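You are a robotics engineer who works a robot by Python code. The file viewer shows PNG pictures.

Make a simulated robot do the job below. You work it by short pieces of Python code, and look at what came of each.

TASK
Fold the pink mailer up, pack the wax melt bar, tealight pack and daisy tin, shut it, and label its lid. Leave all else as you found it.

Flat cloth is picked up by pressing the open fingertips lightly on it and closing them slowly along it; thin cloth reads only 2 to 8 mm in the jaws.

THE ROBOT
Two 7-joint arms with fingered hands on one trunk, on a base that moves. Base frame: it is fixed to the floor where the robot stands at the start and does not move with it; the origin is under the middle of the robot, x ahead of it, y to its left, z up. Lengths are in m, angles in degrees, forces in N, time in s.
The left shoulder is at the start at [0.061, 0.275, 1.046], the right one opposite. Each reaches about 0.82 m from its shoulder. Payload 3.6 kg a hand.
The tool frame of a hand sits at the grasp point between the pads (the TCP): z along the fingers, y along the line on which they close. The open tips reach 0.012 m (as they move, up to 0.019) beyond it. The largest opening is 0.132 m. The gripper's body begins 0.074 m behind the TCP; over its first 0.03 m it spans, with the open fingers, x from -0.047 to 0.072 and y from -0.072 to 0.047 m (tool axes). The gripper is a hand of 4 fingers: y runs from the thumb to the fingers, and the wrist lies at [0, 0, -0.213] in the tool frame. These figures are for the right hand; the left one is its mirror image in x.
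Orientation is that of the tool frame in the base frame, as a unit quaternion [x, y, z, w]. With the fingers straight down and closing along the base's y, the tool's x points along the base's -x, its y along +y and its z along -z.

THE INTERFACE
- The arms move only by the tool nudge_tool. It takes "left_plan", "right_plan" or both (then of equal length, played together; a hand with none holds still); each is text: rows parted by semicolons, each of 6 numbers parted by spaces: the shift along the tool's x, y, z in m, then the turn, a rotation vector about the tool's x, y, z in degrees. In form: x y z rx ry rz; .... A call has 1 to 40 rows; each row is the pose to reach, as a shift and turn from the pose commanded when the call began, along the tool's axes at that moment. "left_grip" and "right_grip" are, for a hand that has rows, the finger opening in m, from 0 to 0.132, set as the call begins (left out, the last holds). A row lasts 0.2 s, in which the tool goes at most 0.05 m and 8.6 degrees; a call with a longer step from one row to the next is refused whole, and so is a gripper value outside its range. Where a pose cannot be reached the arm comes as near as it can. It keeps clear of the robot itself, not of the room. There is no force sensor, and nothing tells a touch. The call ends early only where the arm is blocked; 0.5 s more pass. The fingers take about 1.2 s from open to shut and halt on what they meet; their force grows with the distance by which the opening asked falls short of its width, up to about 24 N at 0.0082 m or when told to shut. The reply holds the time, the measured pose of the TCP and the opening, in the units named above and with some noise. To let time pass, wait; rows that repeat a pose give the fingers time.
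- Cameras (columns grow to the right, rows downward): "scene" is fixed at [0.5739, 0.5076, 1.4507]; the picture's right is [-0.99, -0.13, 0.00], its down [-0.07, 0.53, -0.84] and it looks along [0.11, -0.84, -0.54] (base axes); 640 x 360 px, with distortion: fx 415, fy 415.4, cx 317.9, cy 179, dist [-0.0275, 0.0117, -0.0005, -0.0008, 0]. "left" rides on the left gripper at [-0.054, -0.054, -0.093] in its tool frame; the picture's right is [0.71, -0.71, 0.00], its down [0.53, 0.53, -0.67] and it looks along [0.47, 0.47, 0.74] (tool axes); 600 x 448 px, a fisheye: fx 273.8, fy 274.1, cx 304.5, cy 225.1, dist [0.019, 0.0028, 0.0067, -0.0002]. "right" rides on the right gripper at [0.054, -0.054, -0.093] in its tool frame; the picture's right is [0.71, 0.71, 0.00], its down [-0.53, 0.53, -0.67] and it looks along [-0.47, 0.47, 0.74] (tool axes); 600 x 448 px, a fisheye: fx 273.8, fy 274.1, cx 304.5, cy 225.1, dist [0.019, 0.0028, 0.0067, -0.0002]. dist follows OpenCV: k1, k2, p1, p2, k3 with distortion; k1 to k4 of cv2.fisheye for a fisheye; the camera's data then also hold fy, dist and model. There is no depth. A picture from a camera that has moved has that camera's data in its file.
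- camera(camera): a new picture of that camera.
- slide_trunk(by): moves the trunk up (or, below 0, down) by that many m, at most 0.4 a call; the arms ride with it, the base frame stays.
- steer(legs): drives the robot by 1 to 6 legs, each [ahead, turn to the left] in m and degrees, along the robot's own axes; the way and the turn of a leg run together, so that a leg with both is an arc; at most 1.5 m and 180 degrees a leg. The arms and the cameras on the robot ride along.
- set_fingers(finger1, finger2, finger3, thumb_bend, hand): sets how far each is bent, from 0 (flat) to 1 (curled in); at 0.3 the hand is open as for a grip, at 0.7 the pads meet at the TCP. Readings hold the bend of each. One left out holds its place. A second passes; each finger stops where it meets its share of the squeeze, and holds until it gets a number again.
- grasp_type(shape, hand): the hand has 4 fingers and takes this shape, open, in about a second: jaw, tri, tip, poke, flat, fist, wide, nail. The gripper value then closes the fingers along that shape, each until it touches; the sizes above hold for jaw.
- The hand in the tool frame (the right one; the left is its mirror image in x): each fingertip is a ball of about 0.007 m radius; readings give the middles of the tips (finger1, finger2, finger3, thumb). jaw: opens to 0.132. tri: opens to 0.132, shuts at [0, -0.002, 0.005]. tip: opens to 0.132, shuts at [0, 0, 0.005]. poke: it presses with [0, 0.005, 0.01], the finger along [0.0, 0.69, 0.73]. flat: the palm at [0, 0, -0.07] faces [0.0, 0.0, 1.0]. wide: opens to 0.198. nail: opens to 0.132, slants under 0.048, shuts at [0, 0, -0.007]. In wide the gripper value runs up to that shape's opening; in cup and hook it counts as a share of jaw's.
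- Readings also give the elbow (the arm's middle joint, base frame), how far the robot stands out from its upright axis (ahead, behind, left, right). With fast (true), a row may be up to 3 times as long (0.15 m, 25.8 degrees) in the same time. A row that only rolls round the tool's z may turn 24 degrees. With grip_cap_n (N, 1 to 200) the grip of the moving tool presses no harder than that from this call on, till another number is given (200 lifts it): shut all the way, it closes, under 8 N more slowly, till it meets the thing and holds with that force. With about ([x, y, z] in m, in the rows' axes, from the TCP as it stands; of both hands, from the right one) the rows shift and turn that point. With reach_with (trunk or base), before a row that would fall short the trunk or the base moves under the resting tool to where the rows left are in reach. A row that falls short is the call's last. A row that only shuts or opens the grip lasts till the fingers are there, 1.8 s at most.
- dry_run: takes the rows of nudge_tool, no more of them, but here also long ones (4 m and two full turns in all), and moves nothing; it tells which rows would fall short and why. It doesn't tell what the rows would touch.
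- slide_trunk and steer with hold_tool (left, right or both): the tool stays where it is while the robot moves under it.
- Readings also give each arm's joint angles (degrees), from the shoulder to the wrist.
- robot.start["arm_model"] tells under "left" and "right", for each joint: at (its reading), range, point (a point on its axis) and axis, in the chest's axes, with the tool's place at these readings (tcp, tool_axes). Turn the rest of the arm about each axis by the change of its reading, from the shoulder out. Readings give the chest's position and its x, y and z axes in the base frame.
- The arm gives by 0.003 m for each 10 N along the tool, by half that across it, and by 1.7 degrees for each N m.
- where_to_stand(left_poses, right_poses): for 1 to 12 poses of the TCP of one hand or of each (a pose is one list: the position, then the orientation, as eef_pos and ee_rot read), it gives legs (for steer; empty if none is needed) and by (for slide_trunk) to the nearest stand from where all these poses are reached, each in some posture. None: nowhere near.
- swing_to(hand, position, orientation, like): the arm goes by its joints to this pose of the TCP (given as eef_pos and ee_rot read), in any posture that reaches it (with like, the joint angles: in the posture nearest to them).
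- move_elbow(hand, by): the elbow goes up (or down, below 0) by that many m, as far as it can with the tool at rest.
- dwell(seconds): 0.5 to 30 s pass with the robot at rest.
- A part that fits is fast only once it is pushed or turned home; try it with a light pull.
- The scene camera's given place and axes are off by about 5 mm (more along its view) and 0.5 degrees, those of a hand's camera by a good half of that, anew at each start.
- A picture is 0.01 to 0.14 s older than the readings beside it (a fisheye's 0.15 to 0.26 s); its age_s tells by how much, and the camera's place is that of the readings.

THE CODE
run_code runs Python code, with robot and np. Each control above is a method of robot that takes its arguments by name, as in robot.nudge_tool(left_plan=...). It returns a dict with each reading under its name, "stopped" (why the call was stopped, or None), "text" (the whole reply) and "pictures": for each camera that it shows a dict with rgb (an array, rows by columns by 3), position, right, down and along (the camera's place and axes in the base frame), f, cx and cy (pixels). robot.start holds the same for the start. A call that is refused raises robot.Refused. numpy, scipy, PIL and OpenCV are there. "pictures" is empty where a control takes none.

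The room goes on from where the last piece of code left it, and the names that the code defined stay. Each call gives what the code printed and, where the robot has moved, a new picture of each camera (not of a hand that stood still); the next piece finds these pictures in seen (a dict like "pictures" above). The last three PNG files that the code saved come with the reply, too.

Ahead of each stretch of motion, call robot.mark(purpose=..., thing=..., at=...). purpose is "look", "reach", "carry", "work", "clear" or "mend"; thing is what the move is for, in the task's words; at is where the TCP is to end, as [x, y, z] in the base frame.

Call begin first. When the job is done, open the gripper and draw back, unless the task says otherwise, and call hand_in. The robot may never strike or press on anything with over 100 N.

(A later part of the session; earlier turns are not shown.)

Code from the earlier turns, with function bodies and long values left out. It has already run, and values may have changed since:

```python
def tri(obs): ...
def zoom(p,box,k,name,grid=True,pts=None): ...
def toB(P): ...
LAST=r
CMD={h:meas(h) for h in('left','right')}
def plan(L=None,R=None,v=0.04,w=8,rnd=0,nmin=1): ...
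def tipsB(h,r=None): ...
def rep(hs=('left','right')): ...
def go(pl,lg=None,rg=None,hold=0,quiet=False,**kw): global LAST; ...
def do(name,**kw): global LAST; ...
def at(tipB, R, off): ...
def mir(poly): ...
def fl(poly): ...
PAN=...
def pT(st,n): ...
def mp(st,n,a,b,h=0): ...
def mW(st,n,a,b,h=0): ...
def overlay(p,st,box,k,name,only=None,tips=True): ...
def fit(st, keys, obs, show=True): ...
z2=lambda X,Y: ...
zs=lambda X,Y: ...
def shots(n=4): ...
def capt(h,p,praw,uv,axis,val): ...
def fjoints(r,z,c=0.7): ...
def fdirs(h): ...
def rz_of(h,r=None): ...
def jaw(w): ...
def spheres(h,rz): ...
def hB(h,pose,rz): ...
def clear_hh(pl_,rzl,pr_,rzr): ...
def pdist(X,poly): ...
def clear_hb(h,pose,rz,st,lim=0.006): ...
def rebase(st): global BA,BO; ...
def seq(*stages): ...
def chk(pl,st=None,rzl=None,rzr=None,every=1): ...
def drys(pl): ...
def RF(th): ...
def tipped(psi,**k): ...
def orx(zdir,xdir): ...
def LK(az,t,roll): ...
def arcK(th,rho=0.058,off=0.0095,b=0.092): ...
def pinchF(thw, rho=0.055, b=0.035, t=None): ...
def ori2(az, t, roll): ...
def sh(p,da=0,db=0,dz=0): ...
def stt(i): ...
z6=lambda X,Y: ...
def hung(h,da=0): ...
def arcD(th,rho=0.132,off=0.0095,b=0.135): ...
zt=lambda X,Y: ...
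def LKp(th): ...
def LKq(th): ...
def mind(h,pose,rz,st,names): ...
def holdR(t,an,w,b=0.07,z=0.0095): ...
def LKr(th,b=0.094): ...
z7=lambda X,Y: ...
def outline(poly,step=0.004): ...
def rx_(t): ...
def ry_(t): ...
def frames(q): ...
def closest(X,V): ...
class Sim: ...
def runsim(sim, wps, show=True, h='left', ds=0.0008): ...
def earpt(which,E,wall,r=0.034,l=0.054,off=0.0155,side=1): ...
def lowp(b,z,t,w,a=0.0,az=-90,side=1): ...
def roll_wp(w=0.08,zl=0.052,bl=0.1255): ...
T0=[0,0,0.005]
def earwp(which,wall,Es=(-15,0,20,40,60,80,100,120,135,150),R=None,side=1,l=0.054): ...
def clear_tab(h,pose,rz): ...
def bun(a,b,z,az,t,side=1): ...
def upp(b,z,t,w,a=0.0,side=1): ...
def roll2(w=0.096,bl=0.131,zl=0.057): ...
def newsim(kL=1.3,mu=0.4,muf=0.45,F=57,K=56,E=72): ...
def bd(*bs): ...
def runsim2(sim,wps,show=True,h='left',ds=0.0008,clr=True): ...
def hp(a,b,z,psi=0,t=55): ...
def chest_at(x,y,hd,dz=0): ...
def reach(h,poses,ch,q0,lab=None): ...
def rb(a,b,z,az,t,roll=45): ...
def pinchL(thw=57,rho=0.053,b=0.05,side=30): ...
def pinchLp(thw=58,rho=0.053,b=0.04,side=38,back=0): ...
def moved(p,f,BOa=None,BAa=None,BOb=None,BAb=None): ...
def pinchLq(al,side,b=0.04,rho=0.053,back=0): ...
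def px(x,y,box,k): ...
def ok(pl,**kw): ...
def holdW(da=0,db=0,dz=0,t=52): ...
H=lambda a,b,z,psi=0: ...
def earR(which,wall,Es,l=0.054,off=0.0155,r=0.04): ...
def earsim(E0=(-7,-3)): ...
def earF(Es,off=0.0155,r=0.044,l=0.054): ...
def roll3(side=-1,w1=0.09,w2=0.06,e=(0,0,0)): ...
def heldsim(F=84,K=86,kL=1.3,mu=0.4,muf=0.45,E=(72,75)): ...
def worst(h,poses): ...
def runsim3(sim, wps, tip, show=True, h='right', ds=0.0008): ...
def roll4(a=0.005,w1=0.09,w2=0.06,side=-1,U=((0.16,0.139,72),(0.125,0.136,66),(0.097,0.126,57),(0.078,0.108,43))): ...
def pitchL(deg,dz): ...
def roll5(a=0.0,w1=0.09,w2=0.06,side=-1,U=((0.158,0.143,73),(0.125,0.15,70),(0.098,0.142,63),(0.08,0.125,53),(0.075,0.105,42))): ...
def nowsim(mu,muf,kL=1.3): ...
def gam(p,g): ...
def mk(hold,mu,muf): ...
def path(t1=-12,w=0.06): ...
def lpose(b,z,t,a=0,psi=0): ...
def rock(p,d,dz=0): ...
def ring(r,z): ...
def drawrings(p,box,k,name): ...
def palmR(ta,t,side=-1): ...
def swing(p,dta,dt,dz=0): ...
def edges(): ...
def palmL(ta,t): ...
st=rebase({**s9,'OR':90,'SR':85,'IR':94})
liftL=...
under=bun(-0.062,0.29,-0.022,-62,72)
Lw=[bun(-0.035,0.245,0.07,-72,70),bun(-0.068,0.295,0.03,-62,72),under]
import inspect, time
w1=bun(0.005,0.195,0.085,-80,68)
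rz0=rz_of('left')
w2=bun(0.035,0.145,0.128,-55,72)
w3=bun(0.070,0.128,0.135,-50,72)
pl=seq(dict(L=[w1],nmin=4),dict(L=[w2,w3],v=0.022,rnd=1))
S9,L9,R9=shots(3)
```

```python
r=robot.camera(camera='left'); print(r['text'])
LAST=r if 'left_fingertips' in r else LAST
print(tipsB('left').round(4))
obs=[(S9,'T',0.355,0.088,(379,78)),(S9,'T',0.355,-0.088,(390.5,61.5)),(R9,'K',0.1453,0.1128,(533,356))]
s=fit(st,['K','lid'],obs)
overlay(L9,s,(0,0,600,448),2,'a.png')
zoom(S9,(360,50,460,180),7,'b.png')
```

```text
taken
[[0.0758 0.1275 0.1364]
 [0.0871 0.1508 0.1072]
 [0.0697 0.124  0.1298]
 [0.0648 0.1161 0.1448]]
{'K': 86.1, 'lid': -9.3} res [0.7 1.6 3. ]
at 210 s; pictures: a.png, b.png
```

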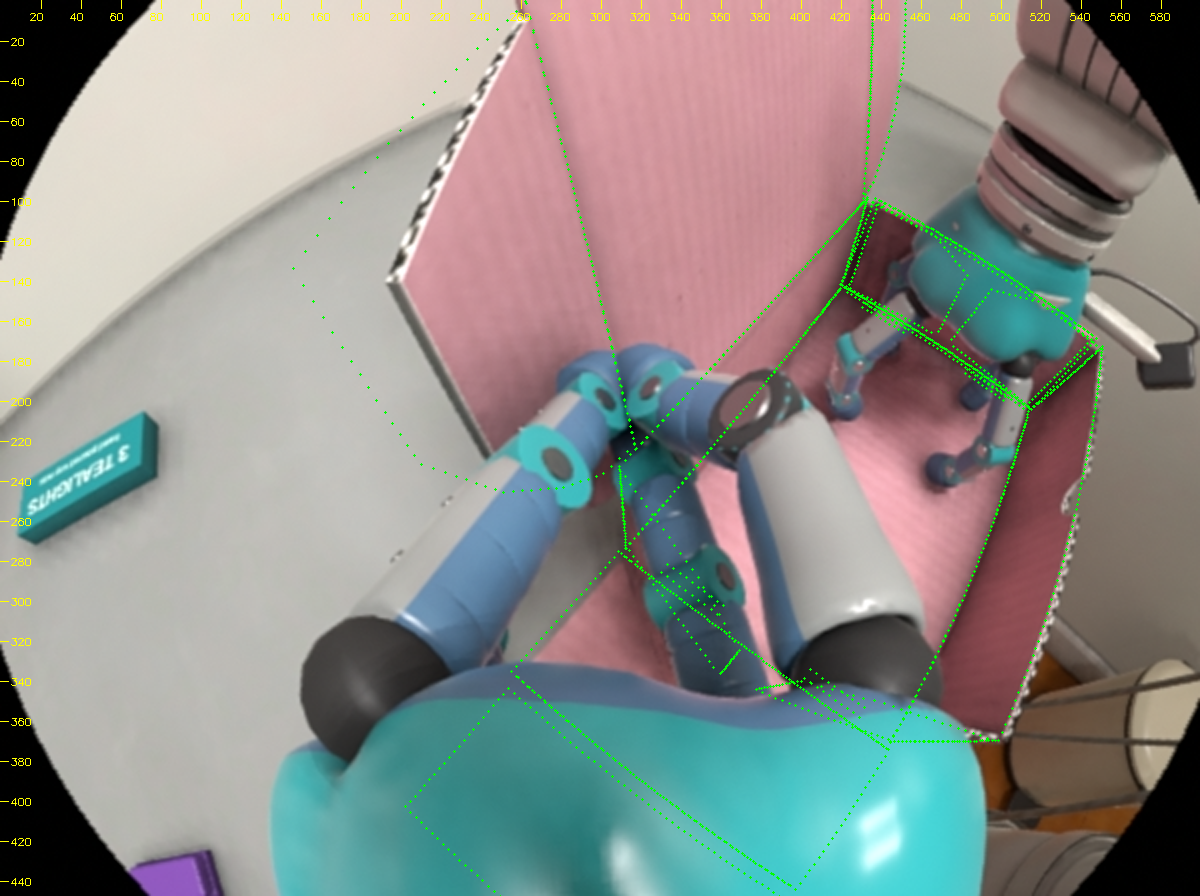

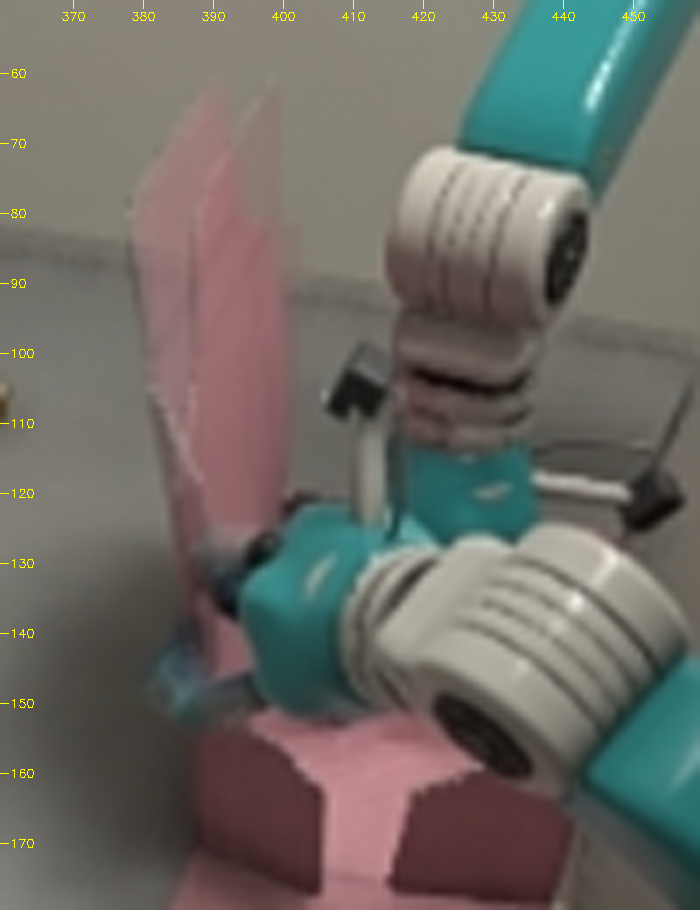

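```python
S9,L9,R9=shots(3)
overlay(L9,s,(0,0,600,448),2,'a.png')
zoom(S9,(360,50,460,180),7,'b.png')
overlay(R9,s,(0,0,600,448),2,'c.png')
print(r.keys())
```

```text
dict_keys(['stopped', 'text', 'taken', 'pictures'])
at 210 s; pictures: a.png, b.png, c.png
```

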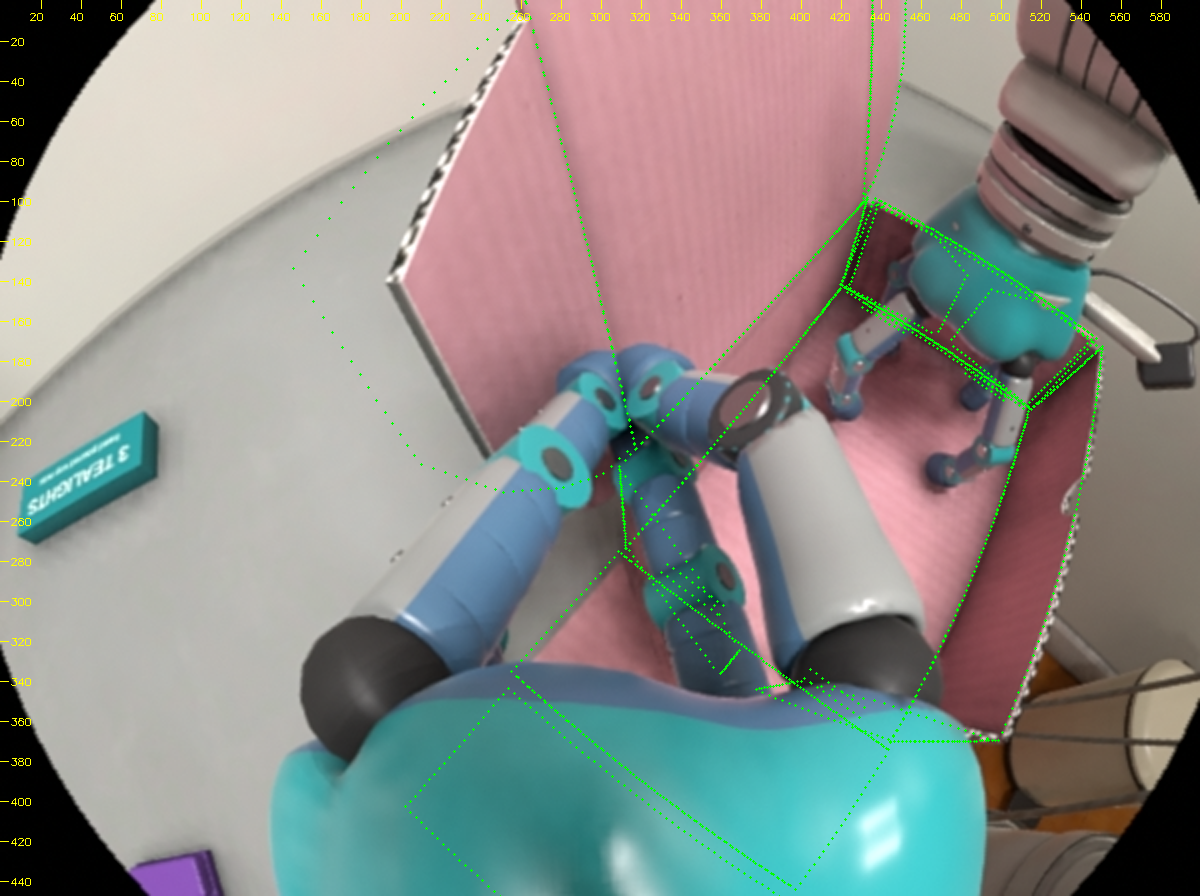

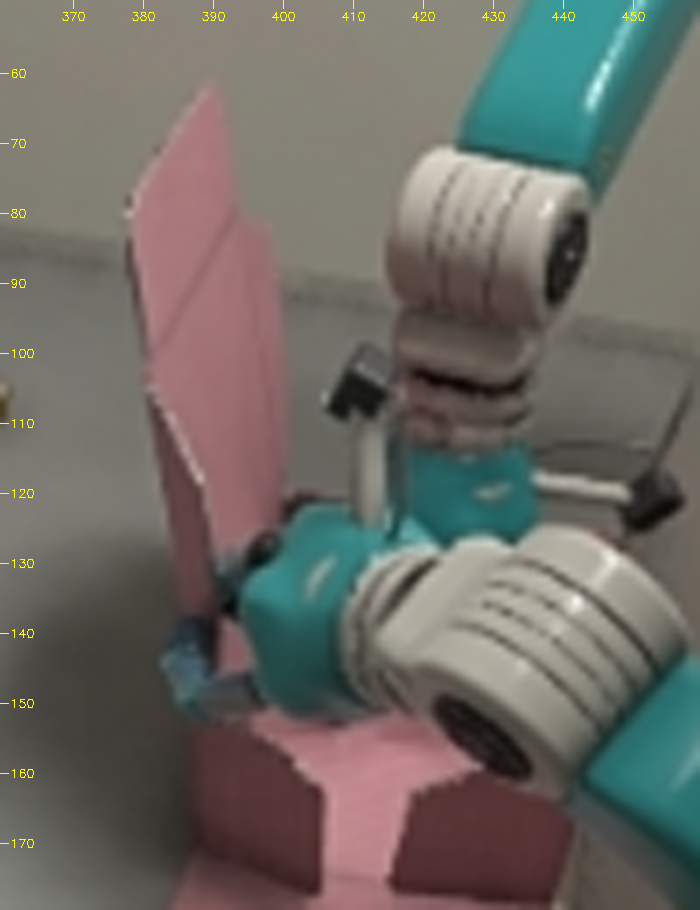

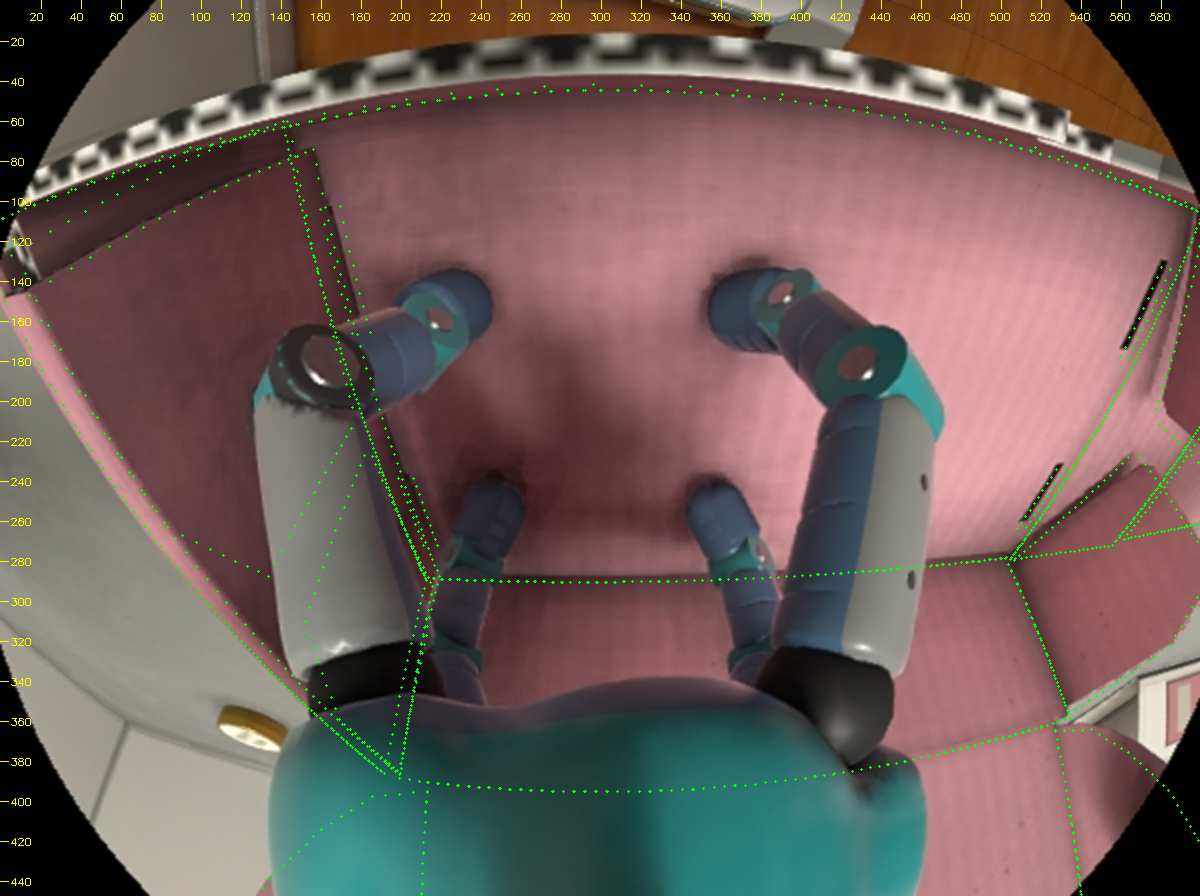

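```python
robot.mark(purpose='mend',thing='pink mailer: free the left dust flap',at=[float(x) for x in CMD['left'][0]])
r=do('set_fingers',finger2=0.40,hand='left')
rep(('left',))
S9,L9,R9=shots(3)
overlay(L9,s,(0,0,600,448),2,'a.png')
zoom(S9,(360,50,460,180),7,'b.png')
```

```text
t 211.3 stopped None
left B [0.068  0.131  0.1353] err mm [ 1.  -0.7 -1.2] deg 0.3 w 0.0001 fingers bend [0.67, 0.4, 0.65, 0.7] q [  -8.   -9.   -6.  130. -147.   63.  -84.] elbow v -0.228 z 0.875
   tips tool [[-0.0043, 0.0009, 0.0089], [-0.0002, 0.056, 0.0055], [0.0073, -0.0001, 0.0097], [0.0001, -0.0096, 0.0075]]
   tips B [[0.0767, 0.1262, 0.1348], [0.094, 0.1619, 0.0962], [0.0688, 0.1218, 0.1274], [0.0686, 0.1195, 0.1393]]
at 211 s; pictures: scene, a.png, b.png
```

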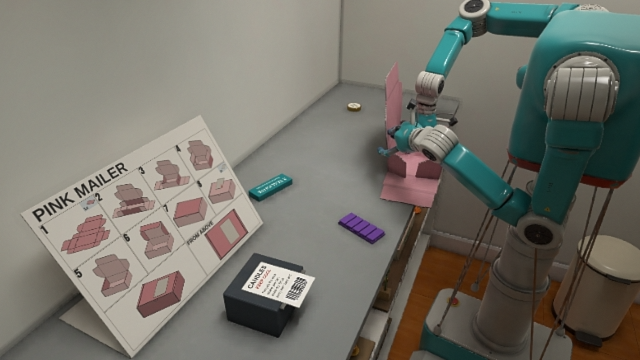

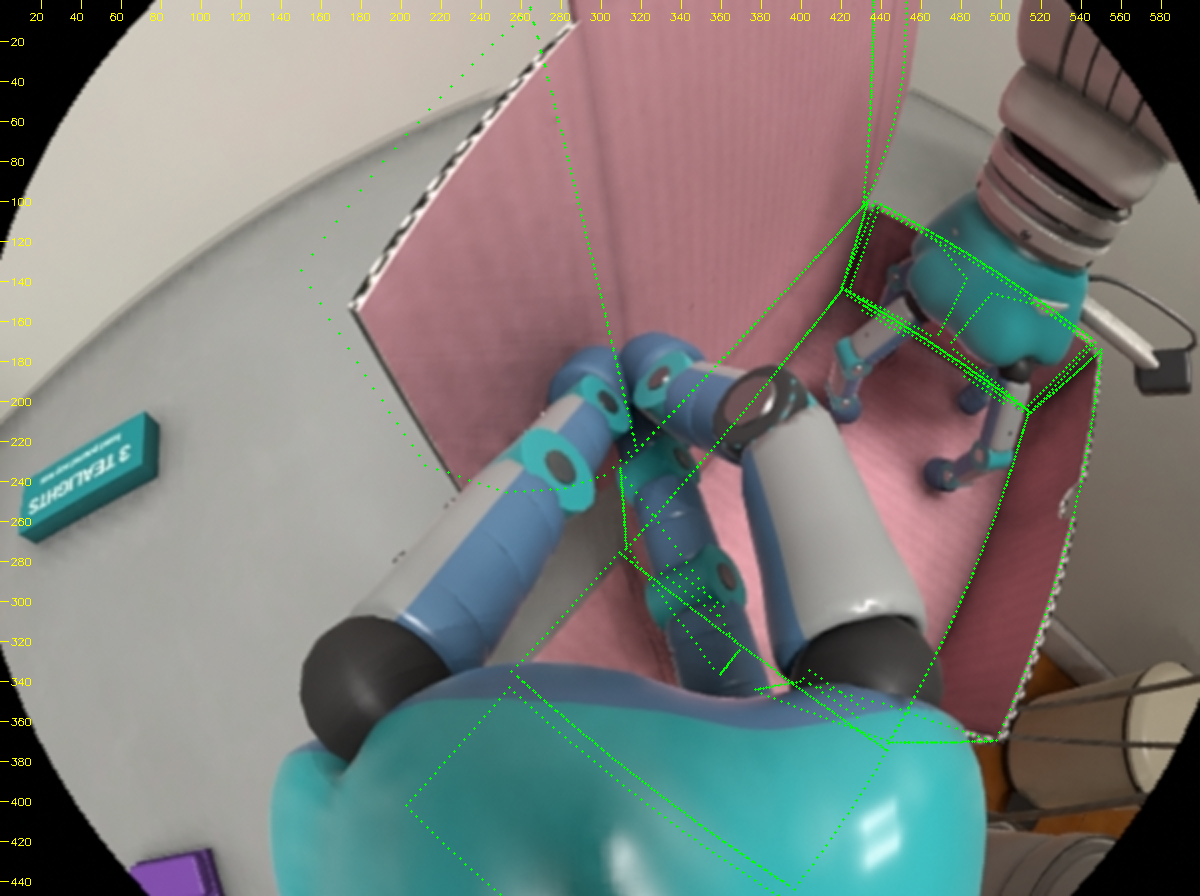

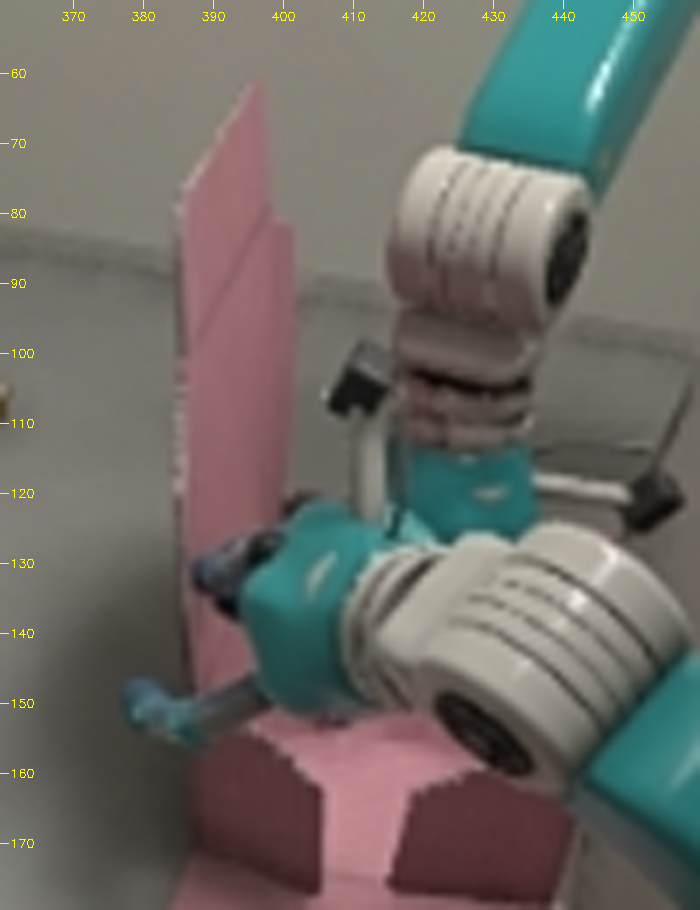

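```python
obs=[(S9,'T',0.355,0.088,(386,77)),(S9,'T',0.355,-0.088,(396.5,60.5)),(R9,'K',0.1453,0.1128,(533,356)),
 (L9,'DL',0.283,0.104,(288,11)),(S9,'DL',(0.212,0.167),(0.2613,0.167),(385,119)),(L9,'DL',(0.283,0.104),(0.2613,0.167),(178,155))]
s=fit(st,['K','lid','DL'],obs)
print([mp(s,'DL',*v).round(4) for v in PAN['DL'][3]])
X,res=tri([(L9,(178,155)),(S9,(385,119.5))]); print(toB(X),res)
rzf=rz_of('left')
x1=bun(0.074,0.165,0.135,-50,72)
x2=bun(0.060,0.200,0.125,-54,72)
x3=bun(0.020,0.240,0.100,-60,72)
pl=plan(L=[x1,x2,x3],v=0.025,rnd=1)
for i,p in enumerate(pl['left']):
    print(i,toB(p[0]).round(3),clear_hb('left',p,rzf,s))
print(ok(pl))
```

```text
{'K': 88.7, 'lid': -8.1, 'DL': 12.7} res [1.2 1.  3.8 7.8 1.6 0.3]
[array([0.0763, 0.104 , 0.0757]), array([0.0733, 0.1206, 0.0803]), array([0.0719, 0.1362, 0.0937]), array([0.0715, 0.1528, 0.114 ]), array([0.0731, 0.1655, 0.1411]), array([0.0812, 0.1655, 0.1898]), array([0.0984, 0.104 , 0.2089])]
[0.08496023 0.16524828 0.18848815] [0.0020985243699860583, 0.0020985243699862557]
0 [0.068 0.154 0.136] ['DL-f1d -8', 'DL-f3d -2', 'DL-thd 1']
1 [0.066 0.176 0.133] ['DL-f1d -1', 'DL-f3d 2', 'DL-thd -1']
2 [0.059 0.196 0.128] []
3 [0.047 0.214 0.12 ] []
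4 [0.032 0.229 0.111] []
5 [0.018 0.244 0.102] []
True
at 211 s; pictures: scene
```

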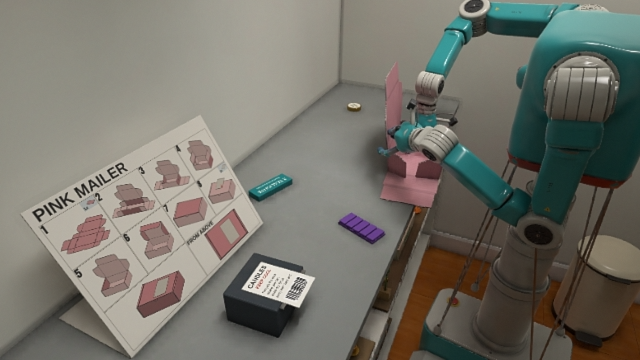

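```python
x1=bun(0.077,0.160,0.135,-50,72)
pl=plan(L=[x1,x2,x3],v=0.025,rnd=1)
assert ok(pl)
robot.mark(purpose='reach',thing='pink mailer: left side flap',at=[float(x) for x in under[0]])
r=go(pl)
time.sleep(0.5)
S9,L9,R9=shots(3)
overlay(L9,s,(0,0,600,448),2,'a.png')
overlay(S9,s,(360,50,460,220),6,'b.png')
overlay(R9,s,(300,100,600,448),3,'c.png')
```

```text
t 213.0 stopped None
left B [0.016  0.243  0.1029] err mm [-1.6 -1.1  1.4] deg 0.3 w 0.0001 fingers bend [0.67, 0.4, 0.65, 0.7] q [ -20.    9.    8.  131. -111.   66.  -99.] elbow v -0.120 z 0.887
   tips tool [[-0.0043, 0.0009, 0.0089], [-0.0002, 0.056, 0.0055], [0.0073, -0.0001, 0.0097], [0.0001, -0.0096, 0.0075]]
   tips B [[0.0238, 0.2369, 0.1024], [0.0471, 0.2691, 0.0639], [0.0154, 0.2338, 0.095], [0.0147, 0.2316, 0.1069]]
at 213 s; pictures: scene, left, a.png, b.png, c.png
```

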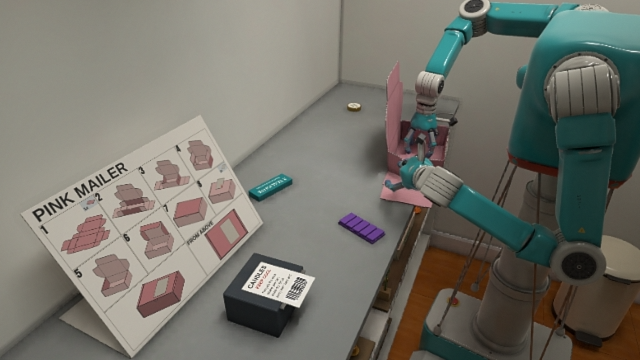

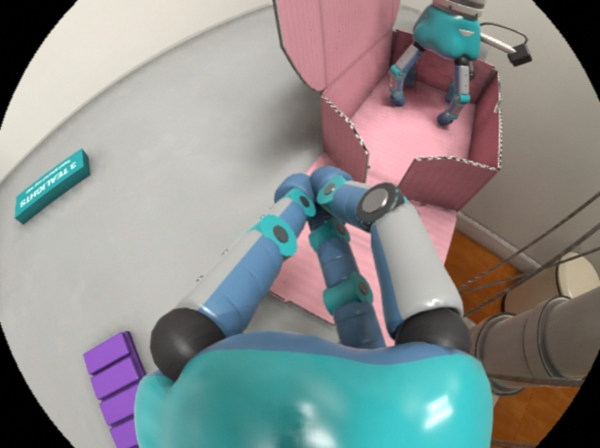

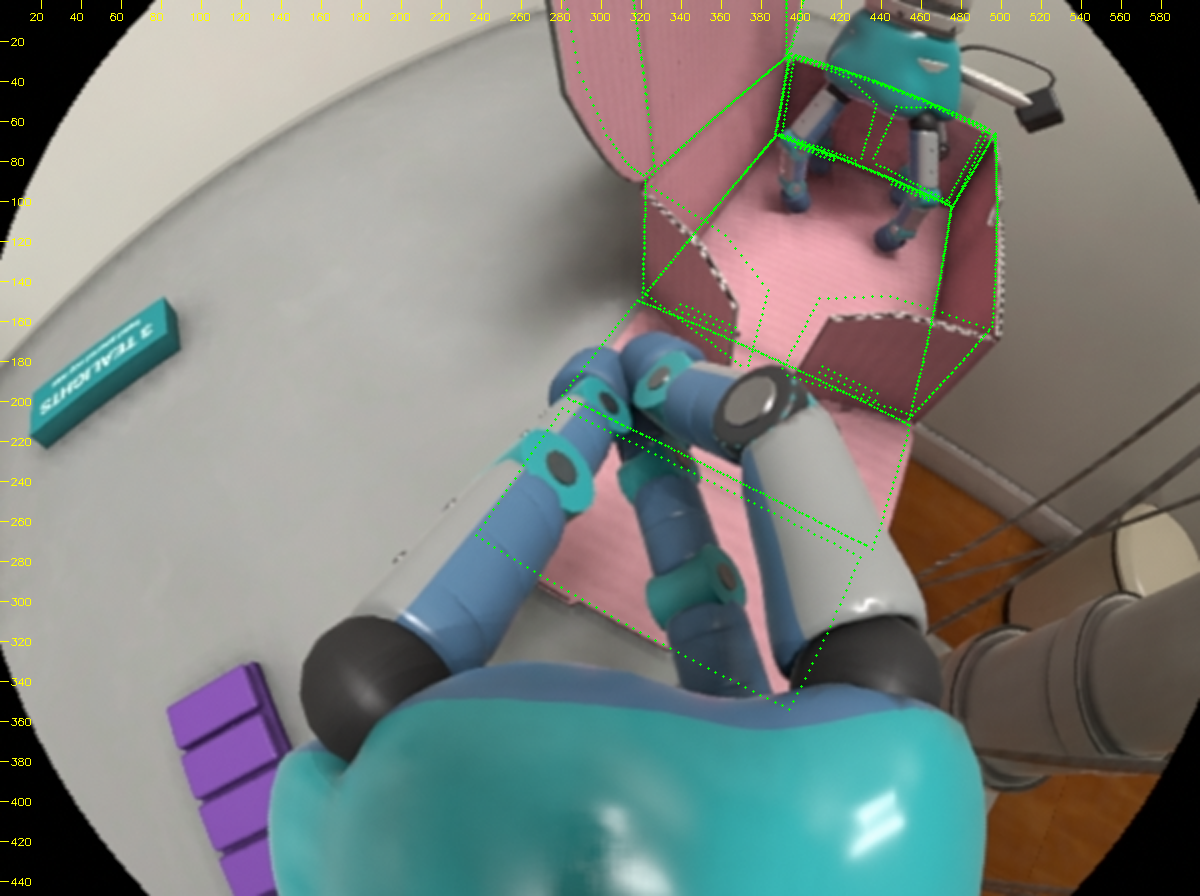

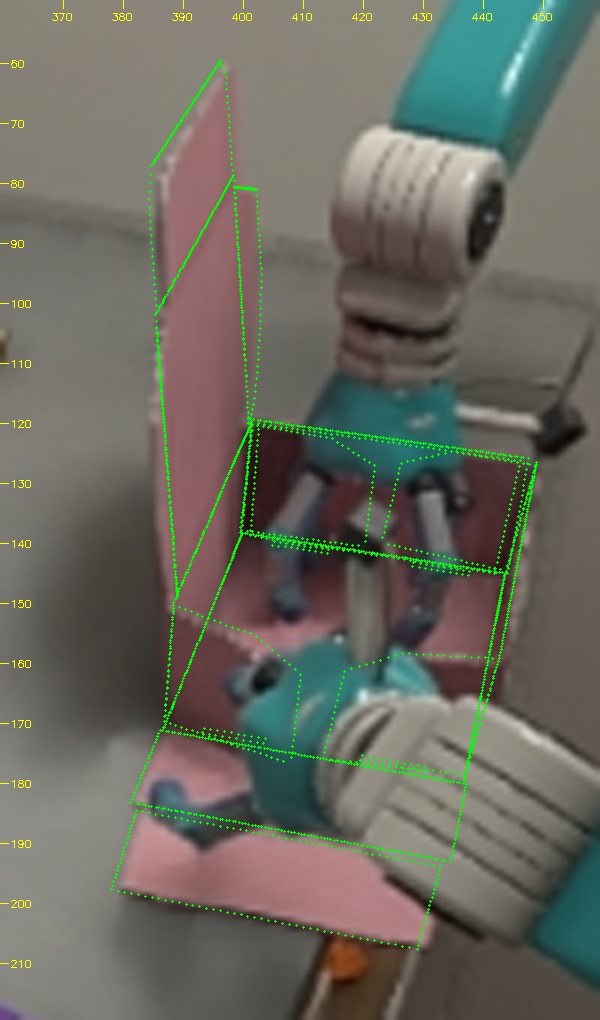

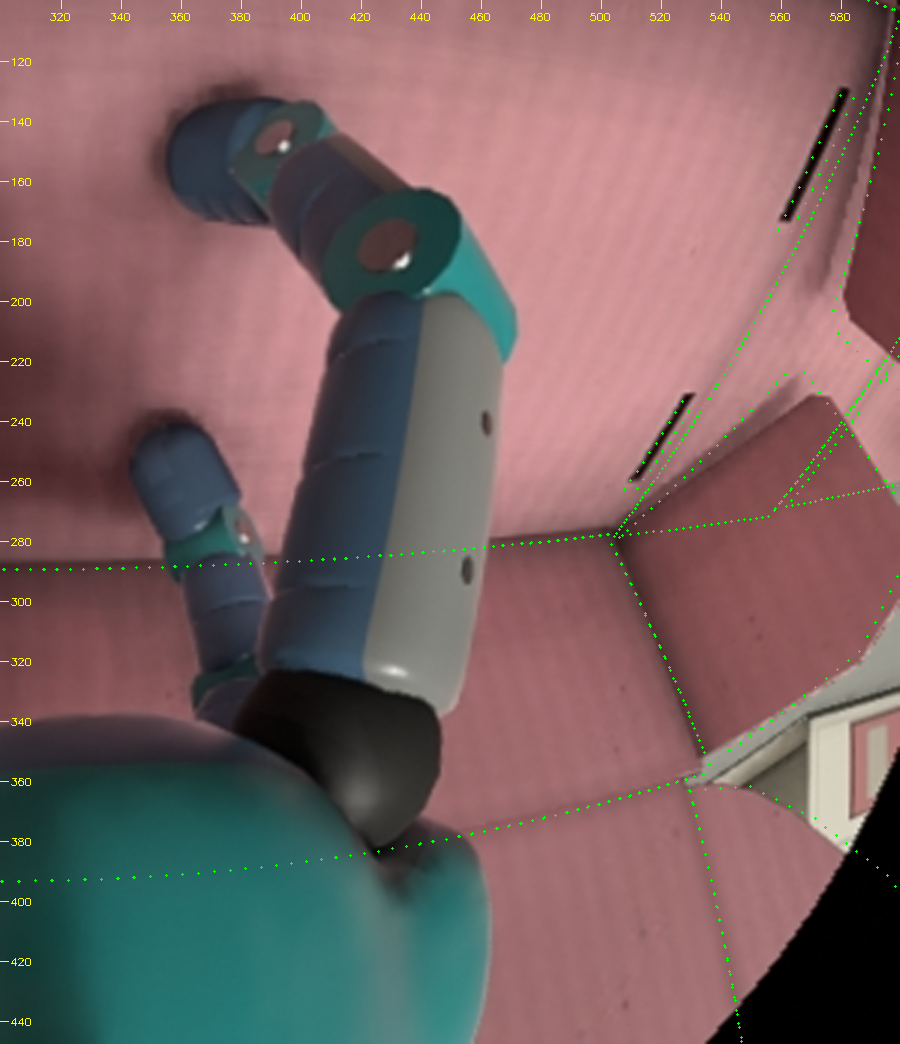

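```python
zoom(L9,(300,60,520,240),5,'a.png')
zoom(R9,(490,100,600,370),4,'b.png')
obs=[(S9,'T',0.355,0.088,(387,77)),(S9,'T',0.355,-0.088,(398,60.5)),(R9,'K',0.1453,0.1128,(535,353)),(L9,'K',0.1453,0.1128,(322.5,94)),
 (L9,'KL',0.1278,0.1829,(368,153)),(L9,'KL',0.1407,0.158,(349,119)),(R9,'KL',0.081,0.1829,(576,232)),(R9,'KL',0.1407,0.158,(587,320)),
 (L9,'FL',-0.1278,0.1829,(414,160)),(L9,'FL',-0.1407,0.158,(448,157)),(L9,'F',-0.1453,0.1128,(499,168)),(R9,'FL',-0.0775,0.179,(582,199)),
 (L9,'DL',0.212,0.167,(281,45)),(S9,'DL',(0.212,0.167),(0.2613,0.167),(385,119))]
s=fit(s,['K','lid','DL','F','FL','KL'],obs)
print([mp(s,'DL',*v).round(4) for v in PAN['DL'][3]])
```

```text
{'K': 88.0, 'lid': -5.0, 'DL': 6.1, 'F': 83.9, 'FL': 66.7, 'KL': 57.5} res [0.6 1.4 4.2 4.7 1.3 2.3 1.4 2.2 3.  3.  4.2 5.9 8.3 0.5]
[array([0.077 , 0.104 , 0.0757]), array([0.0757, 0.1209, 0.0799]), array([0.0756, 0.1368, 0.093 ]), array([0.0762, 0.1537, 0.1131]), array([0.0782, 0.1666, 0.1401]), array([0.0842, 0.1666, 0.189 ]), array([0.0936, 0.104 , 0.2097])]
at 213 s; pictures: a.png, b.png
```

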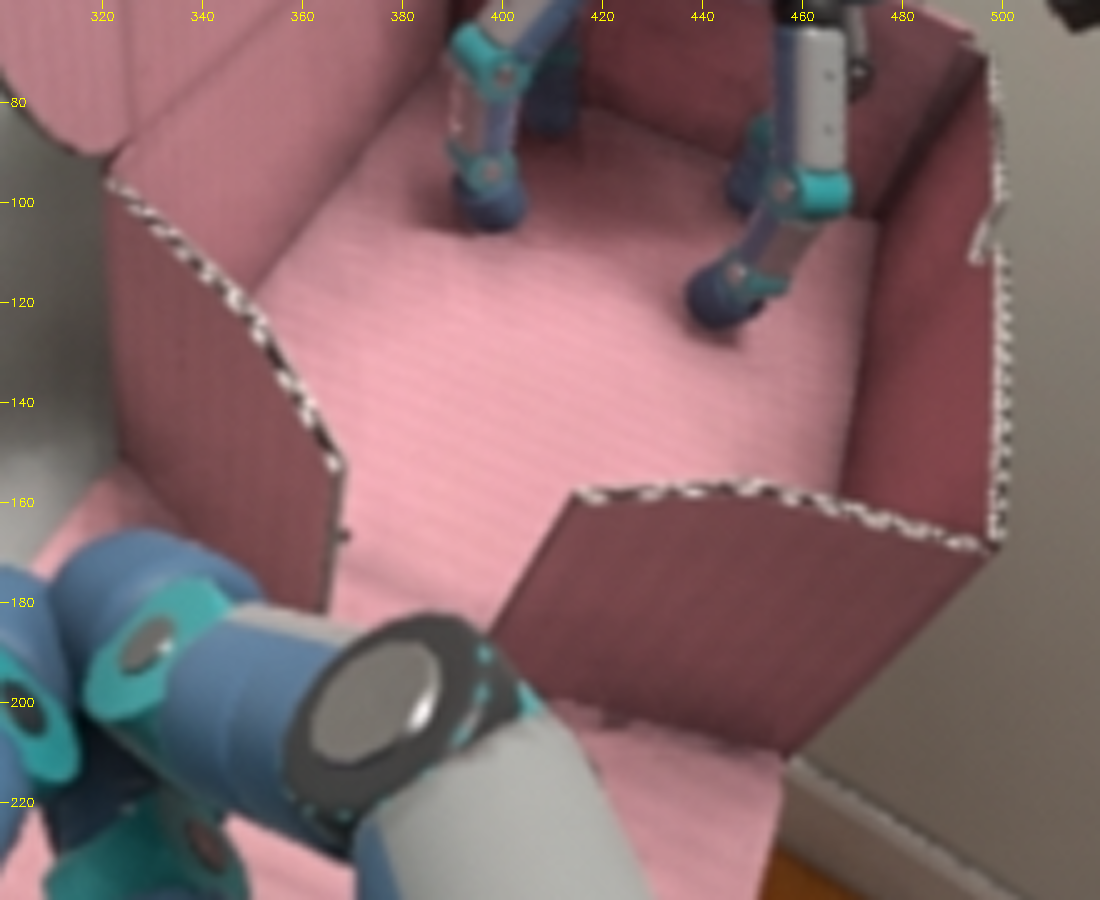

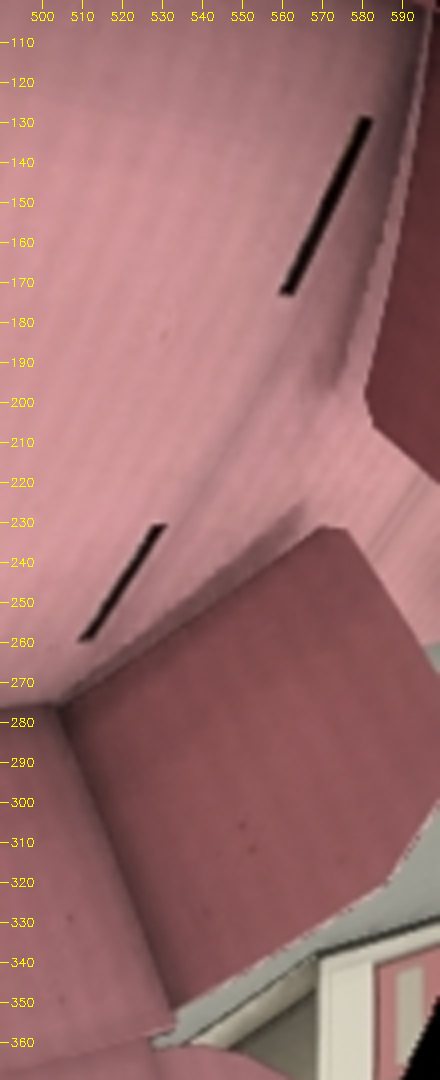

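```python
st.update({k:s[k] for k in ('K','lid','DL','F','FL','KL')})
def earang(pose,rz,n,st_=None,h='left',start=40):
    A,ra,na=hB(h,pose,rz); st_=st_ or st
    last=None
    for ang in np.arange(170,start,-1.):
        R,t=pT({**st_,n:ang},n); d=pdist((A-t)@R,PAN[n][3])-ra-0.00075
        if d.min()<0: return ang+1,str(na[d.argmin()])
    return None
for t in (60,70):
  for z in (0.035,0.045):
    for b in (0.13,0.11,0.09,0.08,0.07,0.06,0.05):
        p=bun(0,b,z,-90,t)
        print(t,z,b,earang(p,jaw(0),'KL',{**st,'K':86}),earang(p,jaw(0),'FL'),[x for x in clear_hb('left',p,jaw(0),st) if x[:2] not in('KL','FL')],clear_hh(p,jaw(0),CMD['right'],rz_of('right')))
```

```text
60 0.035 0.13 (np.float64(87.0), 'f1d') (np.float64(86.0), 'thd') [] (0.1288, 'thd', 'f1p')
60 0.035 0.11 (np.float64(103.0), 'f1d') (np.float64(103.0), 'thd') [] (0.1095, 'thd', 'f1p')
60 0.035 0.09 (np.float64(117.0), 'f1d') (np.float64(116.0), 'thd') [] (0.0906, 'thd', 'f1p')
60 0.035 0.08 (np.float64(122.0), 'f1d') (np.float64(122.0), 'thd') [] (0.0813, 'thd', 'f1p')
60 0.035 0.07 (np.float64(129.0), 'f1m') (np.float64(127.0), 'thm') [] (0.0722, 'thd', 'f1p')
60 0.035 0.06 (np.float64(133.0), 'f1m') (np.float64(131.0), 'thm') [] (0.0632, 'thd', 'f1p')
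60 0.035 0.05 (np.float64(134.0), 'f1m') (np.float64(132.0), 'f3m') [] (0.0546, 'thd', 'f1p')
60 0.045 0.13 (np.float64(87.0), 'f1d') (np.float64(86.0), 'thd') [] (0.1284, 'thd', 'f1p')
60 0.045 0.11 (np.float64(103.0), 'f1d') (np.float64(102.0), 'thd') [] (0.1091, 'thd', 'f1p')
60 0.045 0.09 (np.float64(116.0), 'f1d') (np.float64(115.0), 'thd') [] (0.0902, 'thd', 'f1p')
60 0.045 0.08 (np.float64(122.0), 'f1d') (np.float64(121.0), 'thd') [] (0.0808, 'thd', 'f1p')
60 0.045 0.07 (np.float64(127.0), 'f1m') (np.float64(126.0), 'thm') [] (0.0716, 'thd', 'f1p')
60 0.045 0.06 (np.float64(127.0), 'f2d') (np.float64(126.0), 'f3d') [] (0.0626, 'thd', 'f1p')
60 0.045 0.05 (np.float64(132.0), 'f2m') (np.float64(131.0), 'f3m') [] (0.0539, 'thd', 'f1p')
70 0.035 0.13 (np.float64(86.0), 'f1d') (np.float64(86.0), 'thd') [] (0.1295, 'thd', 'f1p')
70 0.035 0.11 (np.float64(102.0), 'f1d') (np.float64(102.0), 'thd') [] (0.1103, 'thd', 'f1p')
70 0.035 0.09 (np.float64(116.0), 'f1d') (np.float64(115.0), 'thd') [] (0.0913, 'thd', 'f1p')
70 0.035 0.08 (np.float64(121.0), 'f1d') (np.float64(120.0), 'thd') [] (0.082, 'thd', 'f1p')
70 0.035 0.07 (np.float64(127.0), 'f1m') (np.float64(126.0), 'thm') [] (0.0728, 'thd', 'f1p')
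70 0.035 0.06 (np.float64(131.0), 'f1m') (np.float64(130.0), 'thm') [] (0.0639, 'thd', 'f1p')
70 0.035 0.05 (np.float64(135.0), 'f1m') (np.float64(133.0), 'thm') [] (0.0552, 'thd', 'f1p')
70 0.045 0.13 (np.float64(86.0), 'f1d') (np.float64(85.0), 'thd') [] (0.1292, 'thd', 'f1p')
70 0.045 0.11 (np.float64(102.0), 'f1d') (np.float64(101.0), 'thd') [] (0.1099, 'thd', 'f1p')
70 0.045 0.09 (np.float64(115.0), 'f1d') (np.float64(114.0), 'thd') [] (0.0909, 'thd', 'f1p')
70 0.045 0.08 (np.float64(121.0), 'f1d') (np.float64(120.0), 'thd') [] (0.0815, 'thd', 'f1p')
70 0.045 0.07 (np.float64(126.0), 'f1m') (np.float64(125.0), 'thm') [] (0.0723, 'thd', 'f1p')
70 0.045 0.06 (np.float64(130.0), 'f1m') (np.float64(127.0), 'thm') [] (0.0633, 'thd', 'f1p')
70 0.045 0.05 (np.float64(132.0), 'f2m') (np.float64(131.0), 'f3m') [] (0.0545, 'thd', 'f1p')
at 213 s; pictures: none, as the robot has not moved
```

```python
W=0.045
for t,z in ((58,0.036),(65,0.036)):
    for b in (0.18,0.17,0.16,0.15,0.13,0.11,0.10,0.095,0.09,0.085):
        p=bun(0.002,b,z,-90,t)
        print(t,z,b,earang(p,jaw(W),'KL',{**st,'K':86}),earang(p,jaw(W),'FL'),[x for x in clear_hb('left',p,jaw(W),st) if x[:2] not in('KL','FL')],clear_hh(p,jaw(W),CMD['right'],rz_of('right'))[0])
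```

```text
58 0.036 0.18 (np.float64(49.0), 'f1d') None [] 0.1666
58 0.036 0.17 (np.float64(59.0), 'f1d') (np.float64(60.0), 'thd') [] 0.1567
58 0.036 0.16 (np.float64(66.0), 'f1d') (np.float64(68.0), 'thd') [] 0.1468
58 0.036 0.15 (np.float64(75.0), 'f1d') (np.float64(76.0), 'thd') [] 0.1368
58 0.036 0.13 (np.float64(95.0), 'f1d') (np.float64(94.0), 'thd') [] 0.117
58 0.036 0.11 (np.float64(115.0), 'f1d') (np.float64(113.0), 'thd') [] 0.0972
58 0.036 0.1 (np.float64(124.0), 'f1d') (np.float64(121.0), 'thd') [] 0.0874
58 0.036 0.095 (np.float64(128.0), 'f1d') (np.float64(125.0), 'thd') [] 0.0825
58 0.036 0.09 (np.float64(131.0), 'f1d') (np.float64(128.0), 'thd') [] 0.0776
58 0.036 0.085 (np.float64(135.0), 'f1d') (np.float64(131.0), 'thd') [] 0.0727
65 0.036 0.18 None None ['IL-f2m 5', 'IL-f3m 5'] 0.1689
65 0.036 0.17 (np.float64(57.0), 'f1d') (np.float64(57.0), 'thd') ['SL-f2m 6', 'SL-f3m 6', 'IL-f2m 5', 'IL-f3m 5'] 0.159
65 0.036 0.16 (np.float64(64.0), 'f1d') (np.float64(66.0), 'thd') ['OL-f2m 5', 'OL-f3m 5', 'SL-f2m 5', 'SL-f3m 5'] 0.149
65 0.036 0.15 (np.float64(73.0), 'f1d') (np.float64(74.0), 'thd') ['OL-f2m 5', 'OL-f3m 5'] 0.1391
65 0.036 0.13 (np.float64(92.0), 'f1d') (np.float64(92.0), 'thd') ['OL-f2m 5', 'OL-f3m 5'] 0.1193
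65 0.036 0.11 (np.float64(113.0), 'f1d') (np.float64(111.0), 'thd') ['OL-f2m 5', 'OL-f3m 5'] 0.0995
65 0.036 0.1 (np.float64(122.0), 'f1d') (np.float64(119.0), 'thd') ['OL-f2m 5', 'OL-f3m 5'] 0.0896
65 0.036 0.095 (np.float64(126.0), 'f1d') (np.float64(123.0), 'thd') ['OL-f2m 5', 'OL-f3m 5'] 0.0847
65 0.036 0.09 (np.float64(130.0), 'f1d') (np.float64(127.0), 'thd') ['base-f2m 5', 'base-f3m 5', 'OL-f2m 5', 'OL-f3m 5'] 0.0798
65 0.036 0.085 (np.float64(133.0), 'f1d') (np.float64(130.0), 'thd') ['base-f2m 5', 'base-f3m 5'] 0.0749
at 213 s; pictures: none, as the robot has not moved
```

```python
e1=bun(0.002,0.182,0.037,-90,58)
e2=bun(0.001,0.096,0.036,-90,58)
pl=plan(L=[bun(0.008,0.215,0.065,-78,64),e1],v=0.022,w=6,rnd=1)
assert ok(pl)
robot.mark(purpose='work',thing='pink mailer: fold the two left ears in',at=[float(x) for x in e2[0]])
r=go(pl,lg=W,grip_cap_n=200)
rz=rz_of('left'); print(np.round(rz,4))
if max(abs(x[0]-(W/2+0.007)) for x in rz)<0.004:
    pl=plan(L=[e2],v=0.02)
    assert ok(pl)
    r=go(pl)
S9,L9,R9=shots(2)
s={**st,'KL':126,'FL':124,'K':86}
overlay(L9,s,(0,0,600,448),2,'a.png')
overlay(S9,s,(360,50,460,220),6,'b.png')
overlay(R9,s,(0,0,600,448),2,'c.png')
```

```text
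t 214.7 stopped None
left B [0.0016 0.187  0.0403] err mm [-0.4  0.7  0.7] deg 0.2 w 0.0453 jaw bend [0.56, 0.56, 0.56, 0.56] q [  -3.   19.   -5.  115. -109.   80. -106.] elbow v -0.079 z 0.888
   tips tool [[-0.0291, 0.0, 0.0039], [-0.0005, 0.0292, 0.0067], [0.0288, -0.0004, 0.0043], [0.0, -0.0289, 0.0049]]
   tips B [[0.0221, 0.1727, 0.0557], [0.0226, 0.192, 0.0196], [-0.019, 0.194, 0.021], [-0.0189, 0.1721, 0.055]]
[[0.0291 0.0039]
 [0.0292 0.0067]
 [0.0288 0.0043]
 [0.0289 0.0049]]
t 216.2 stopped None
left B [0.0013 0.1001 0.0389] err mm [ 0.3 -0.1  0.3] deg 0.1 w 0.0453 jaw bend [0.56, 0.56, 0.56, 0.56] q [   2.   11.  -14.  113. -120.   76. -100.] elbow v -0.130 z 0.877
   tips tool [[-0.0294, 0.0003, 0.0049], [-0.0005, 0.0292, 0.0067], [0.0288, -0.0004, 0.0043], [0.0, -0.0289, 0.0049]]
   tips B [[0.0223, 0.0851, 0.0538], [0.0223, 0.1051, 0.0181], [-0.0194, 0.1071, 0.0196], [-0.0192, 0.0852, 0.0537]]
at 216 s; pictures: scene, left, a.png, b.png, c.png
```

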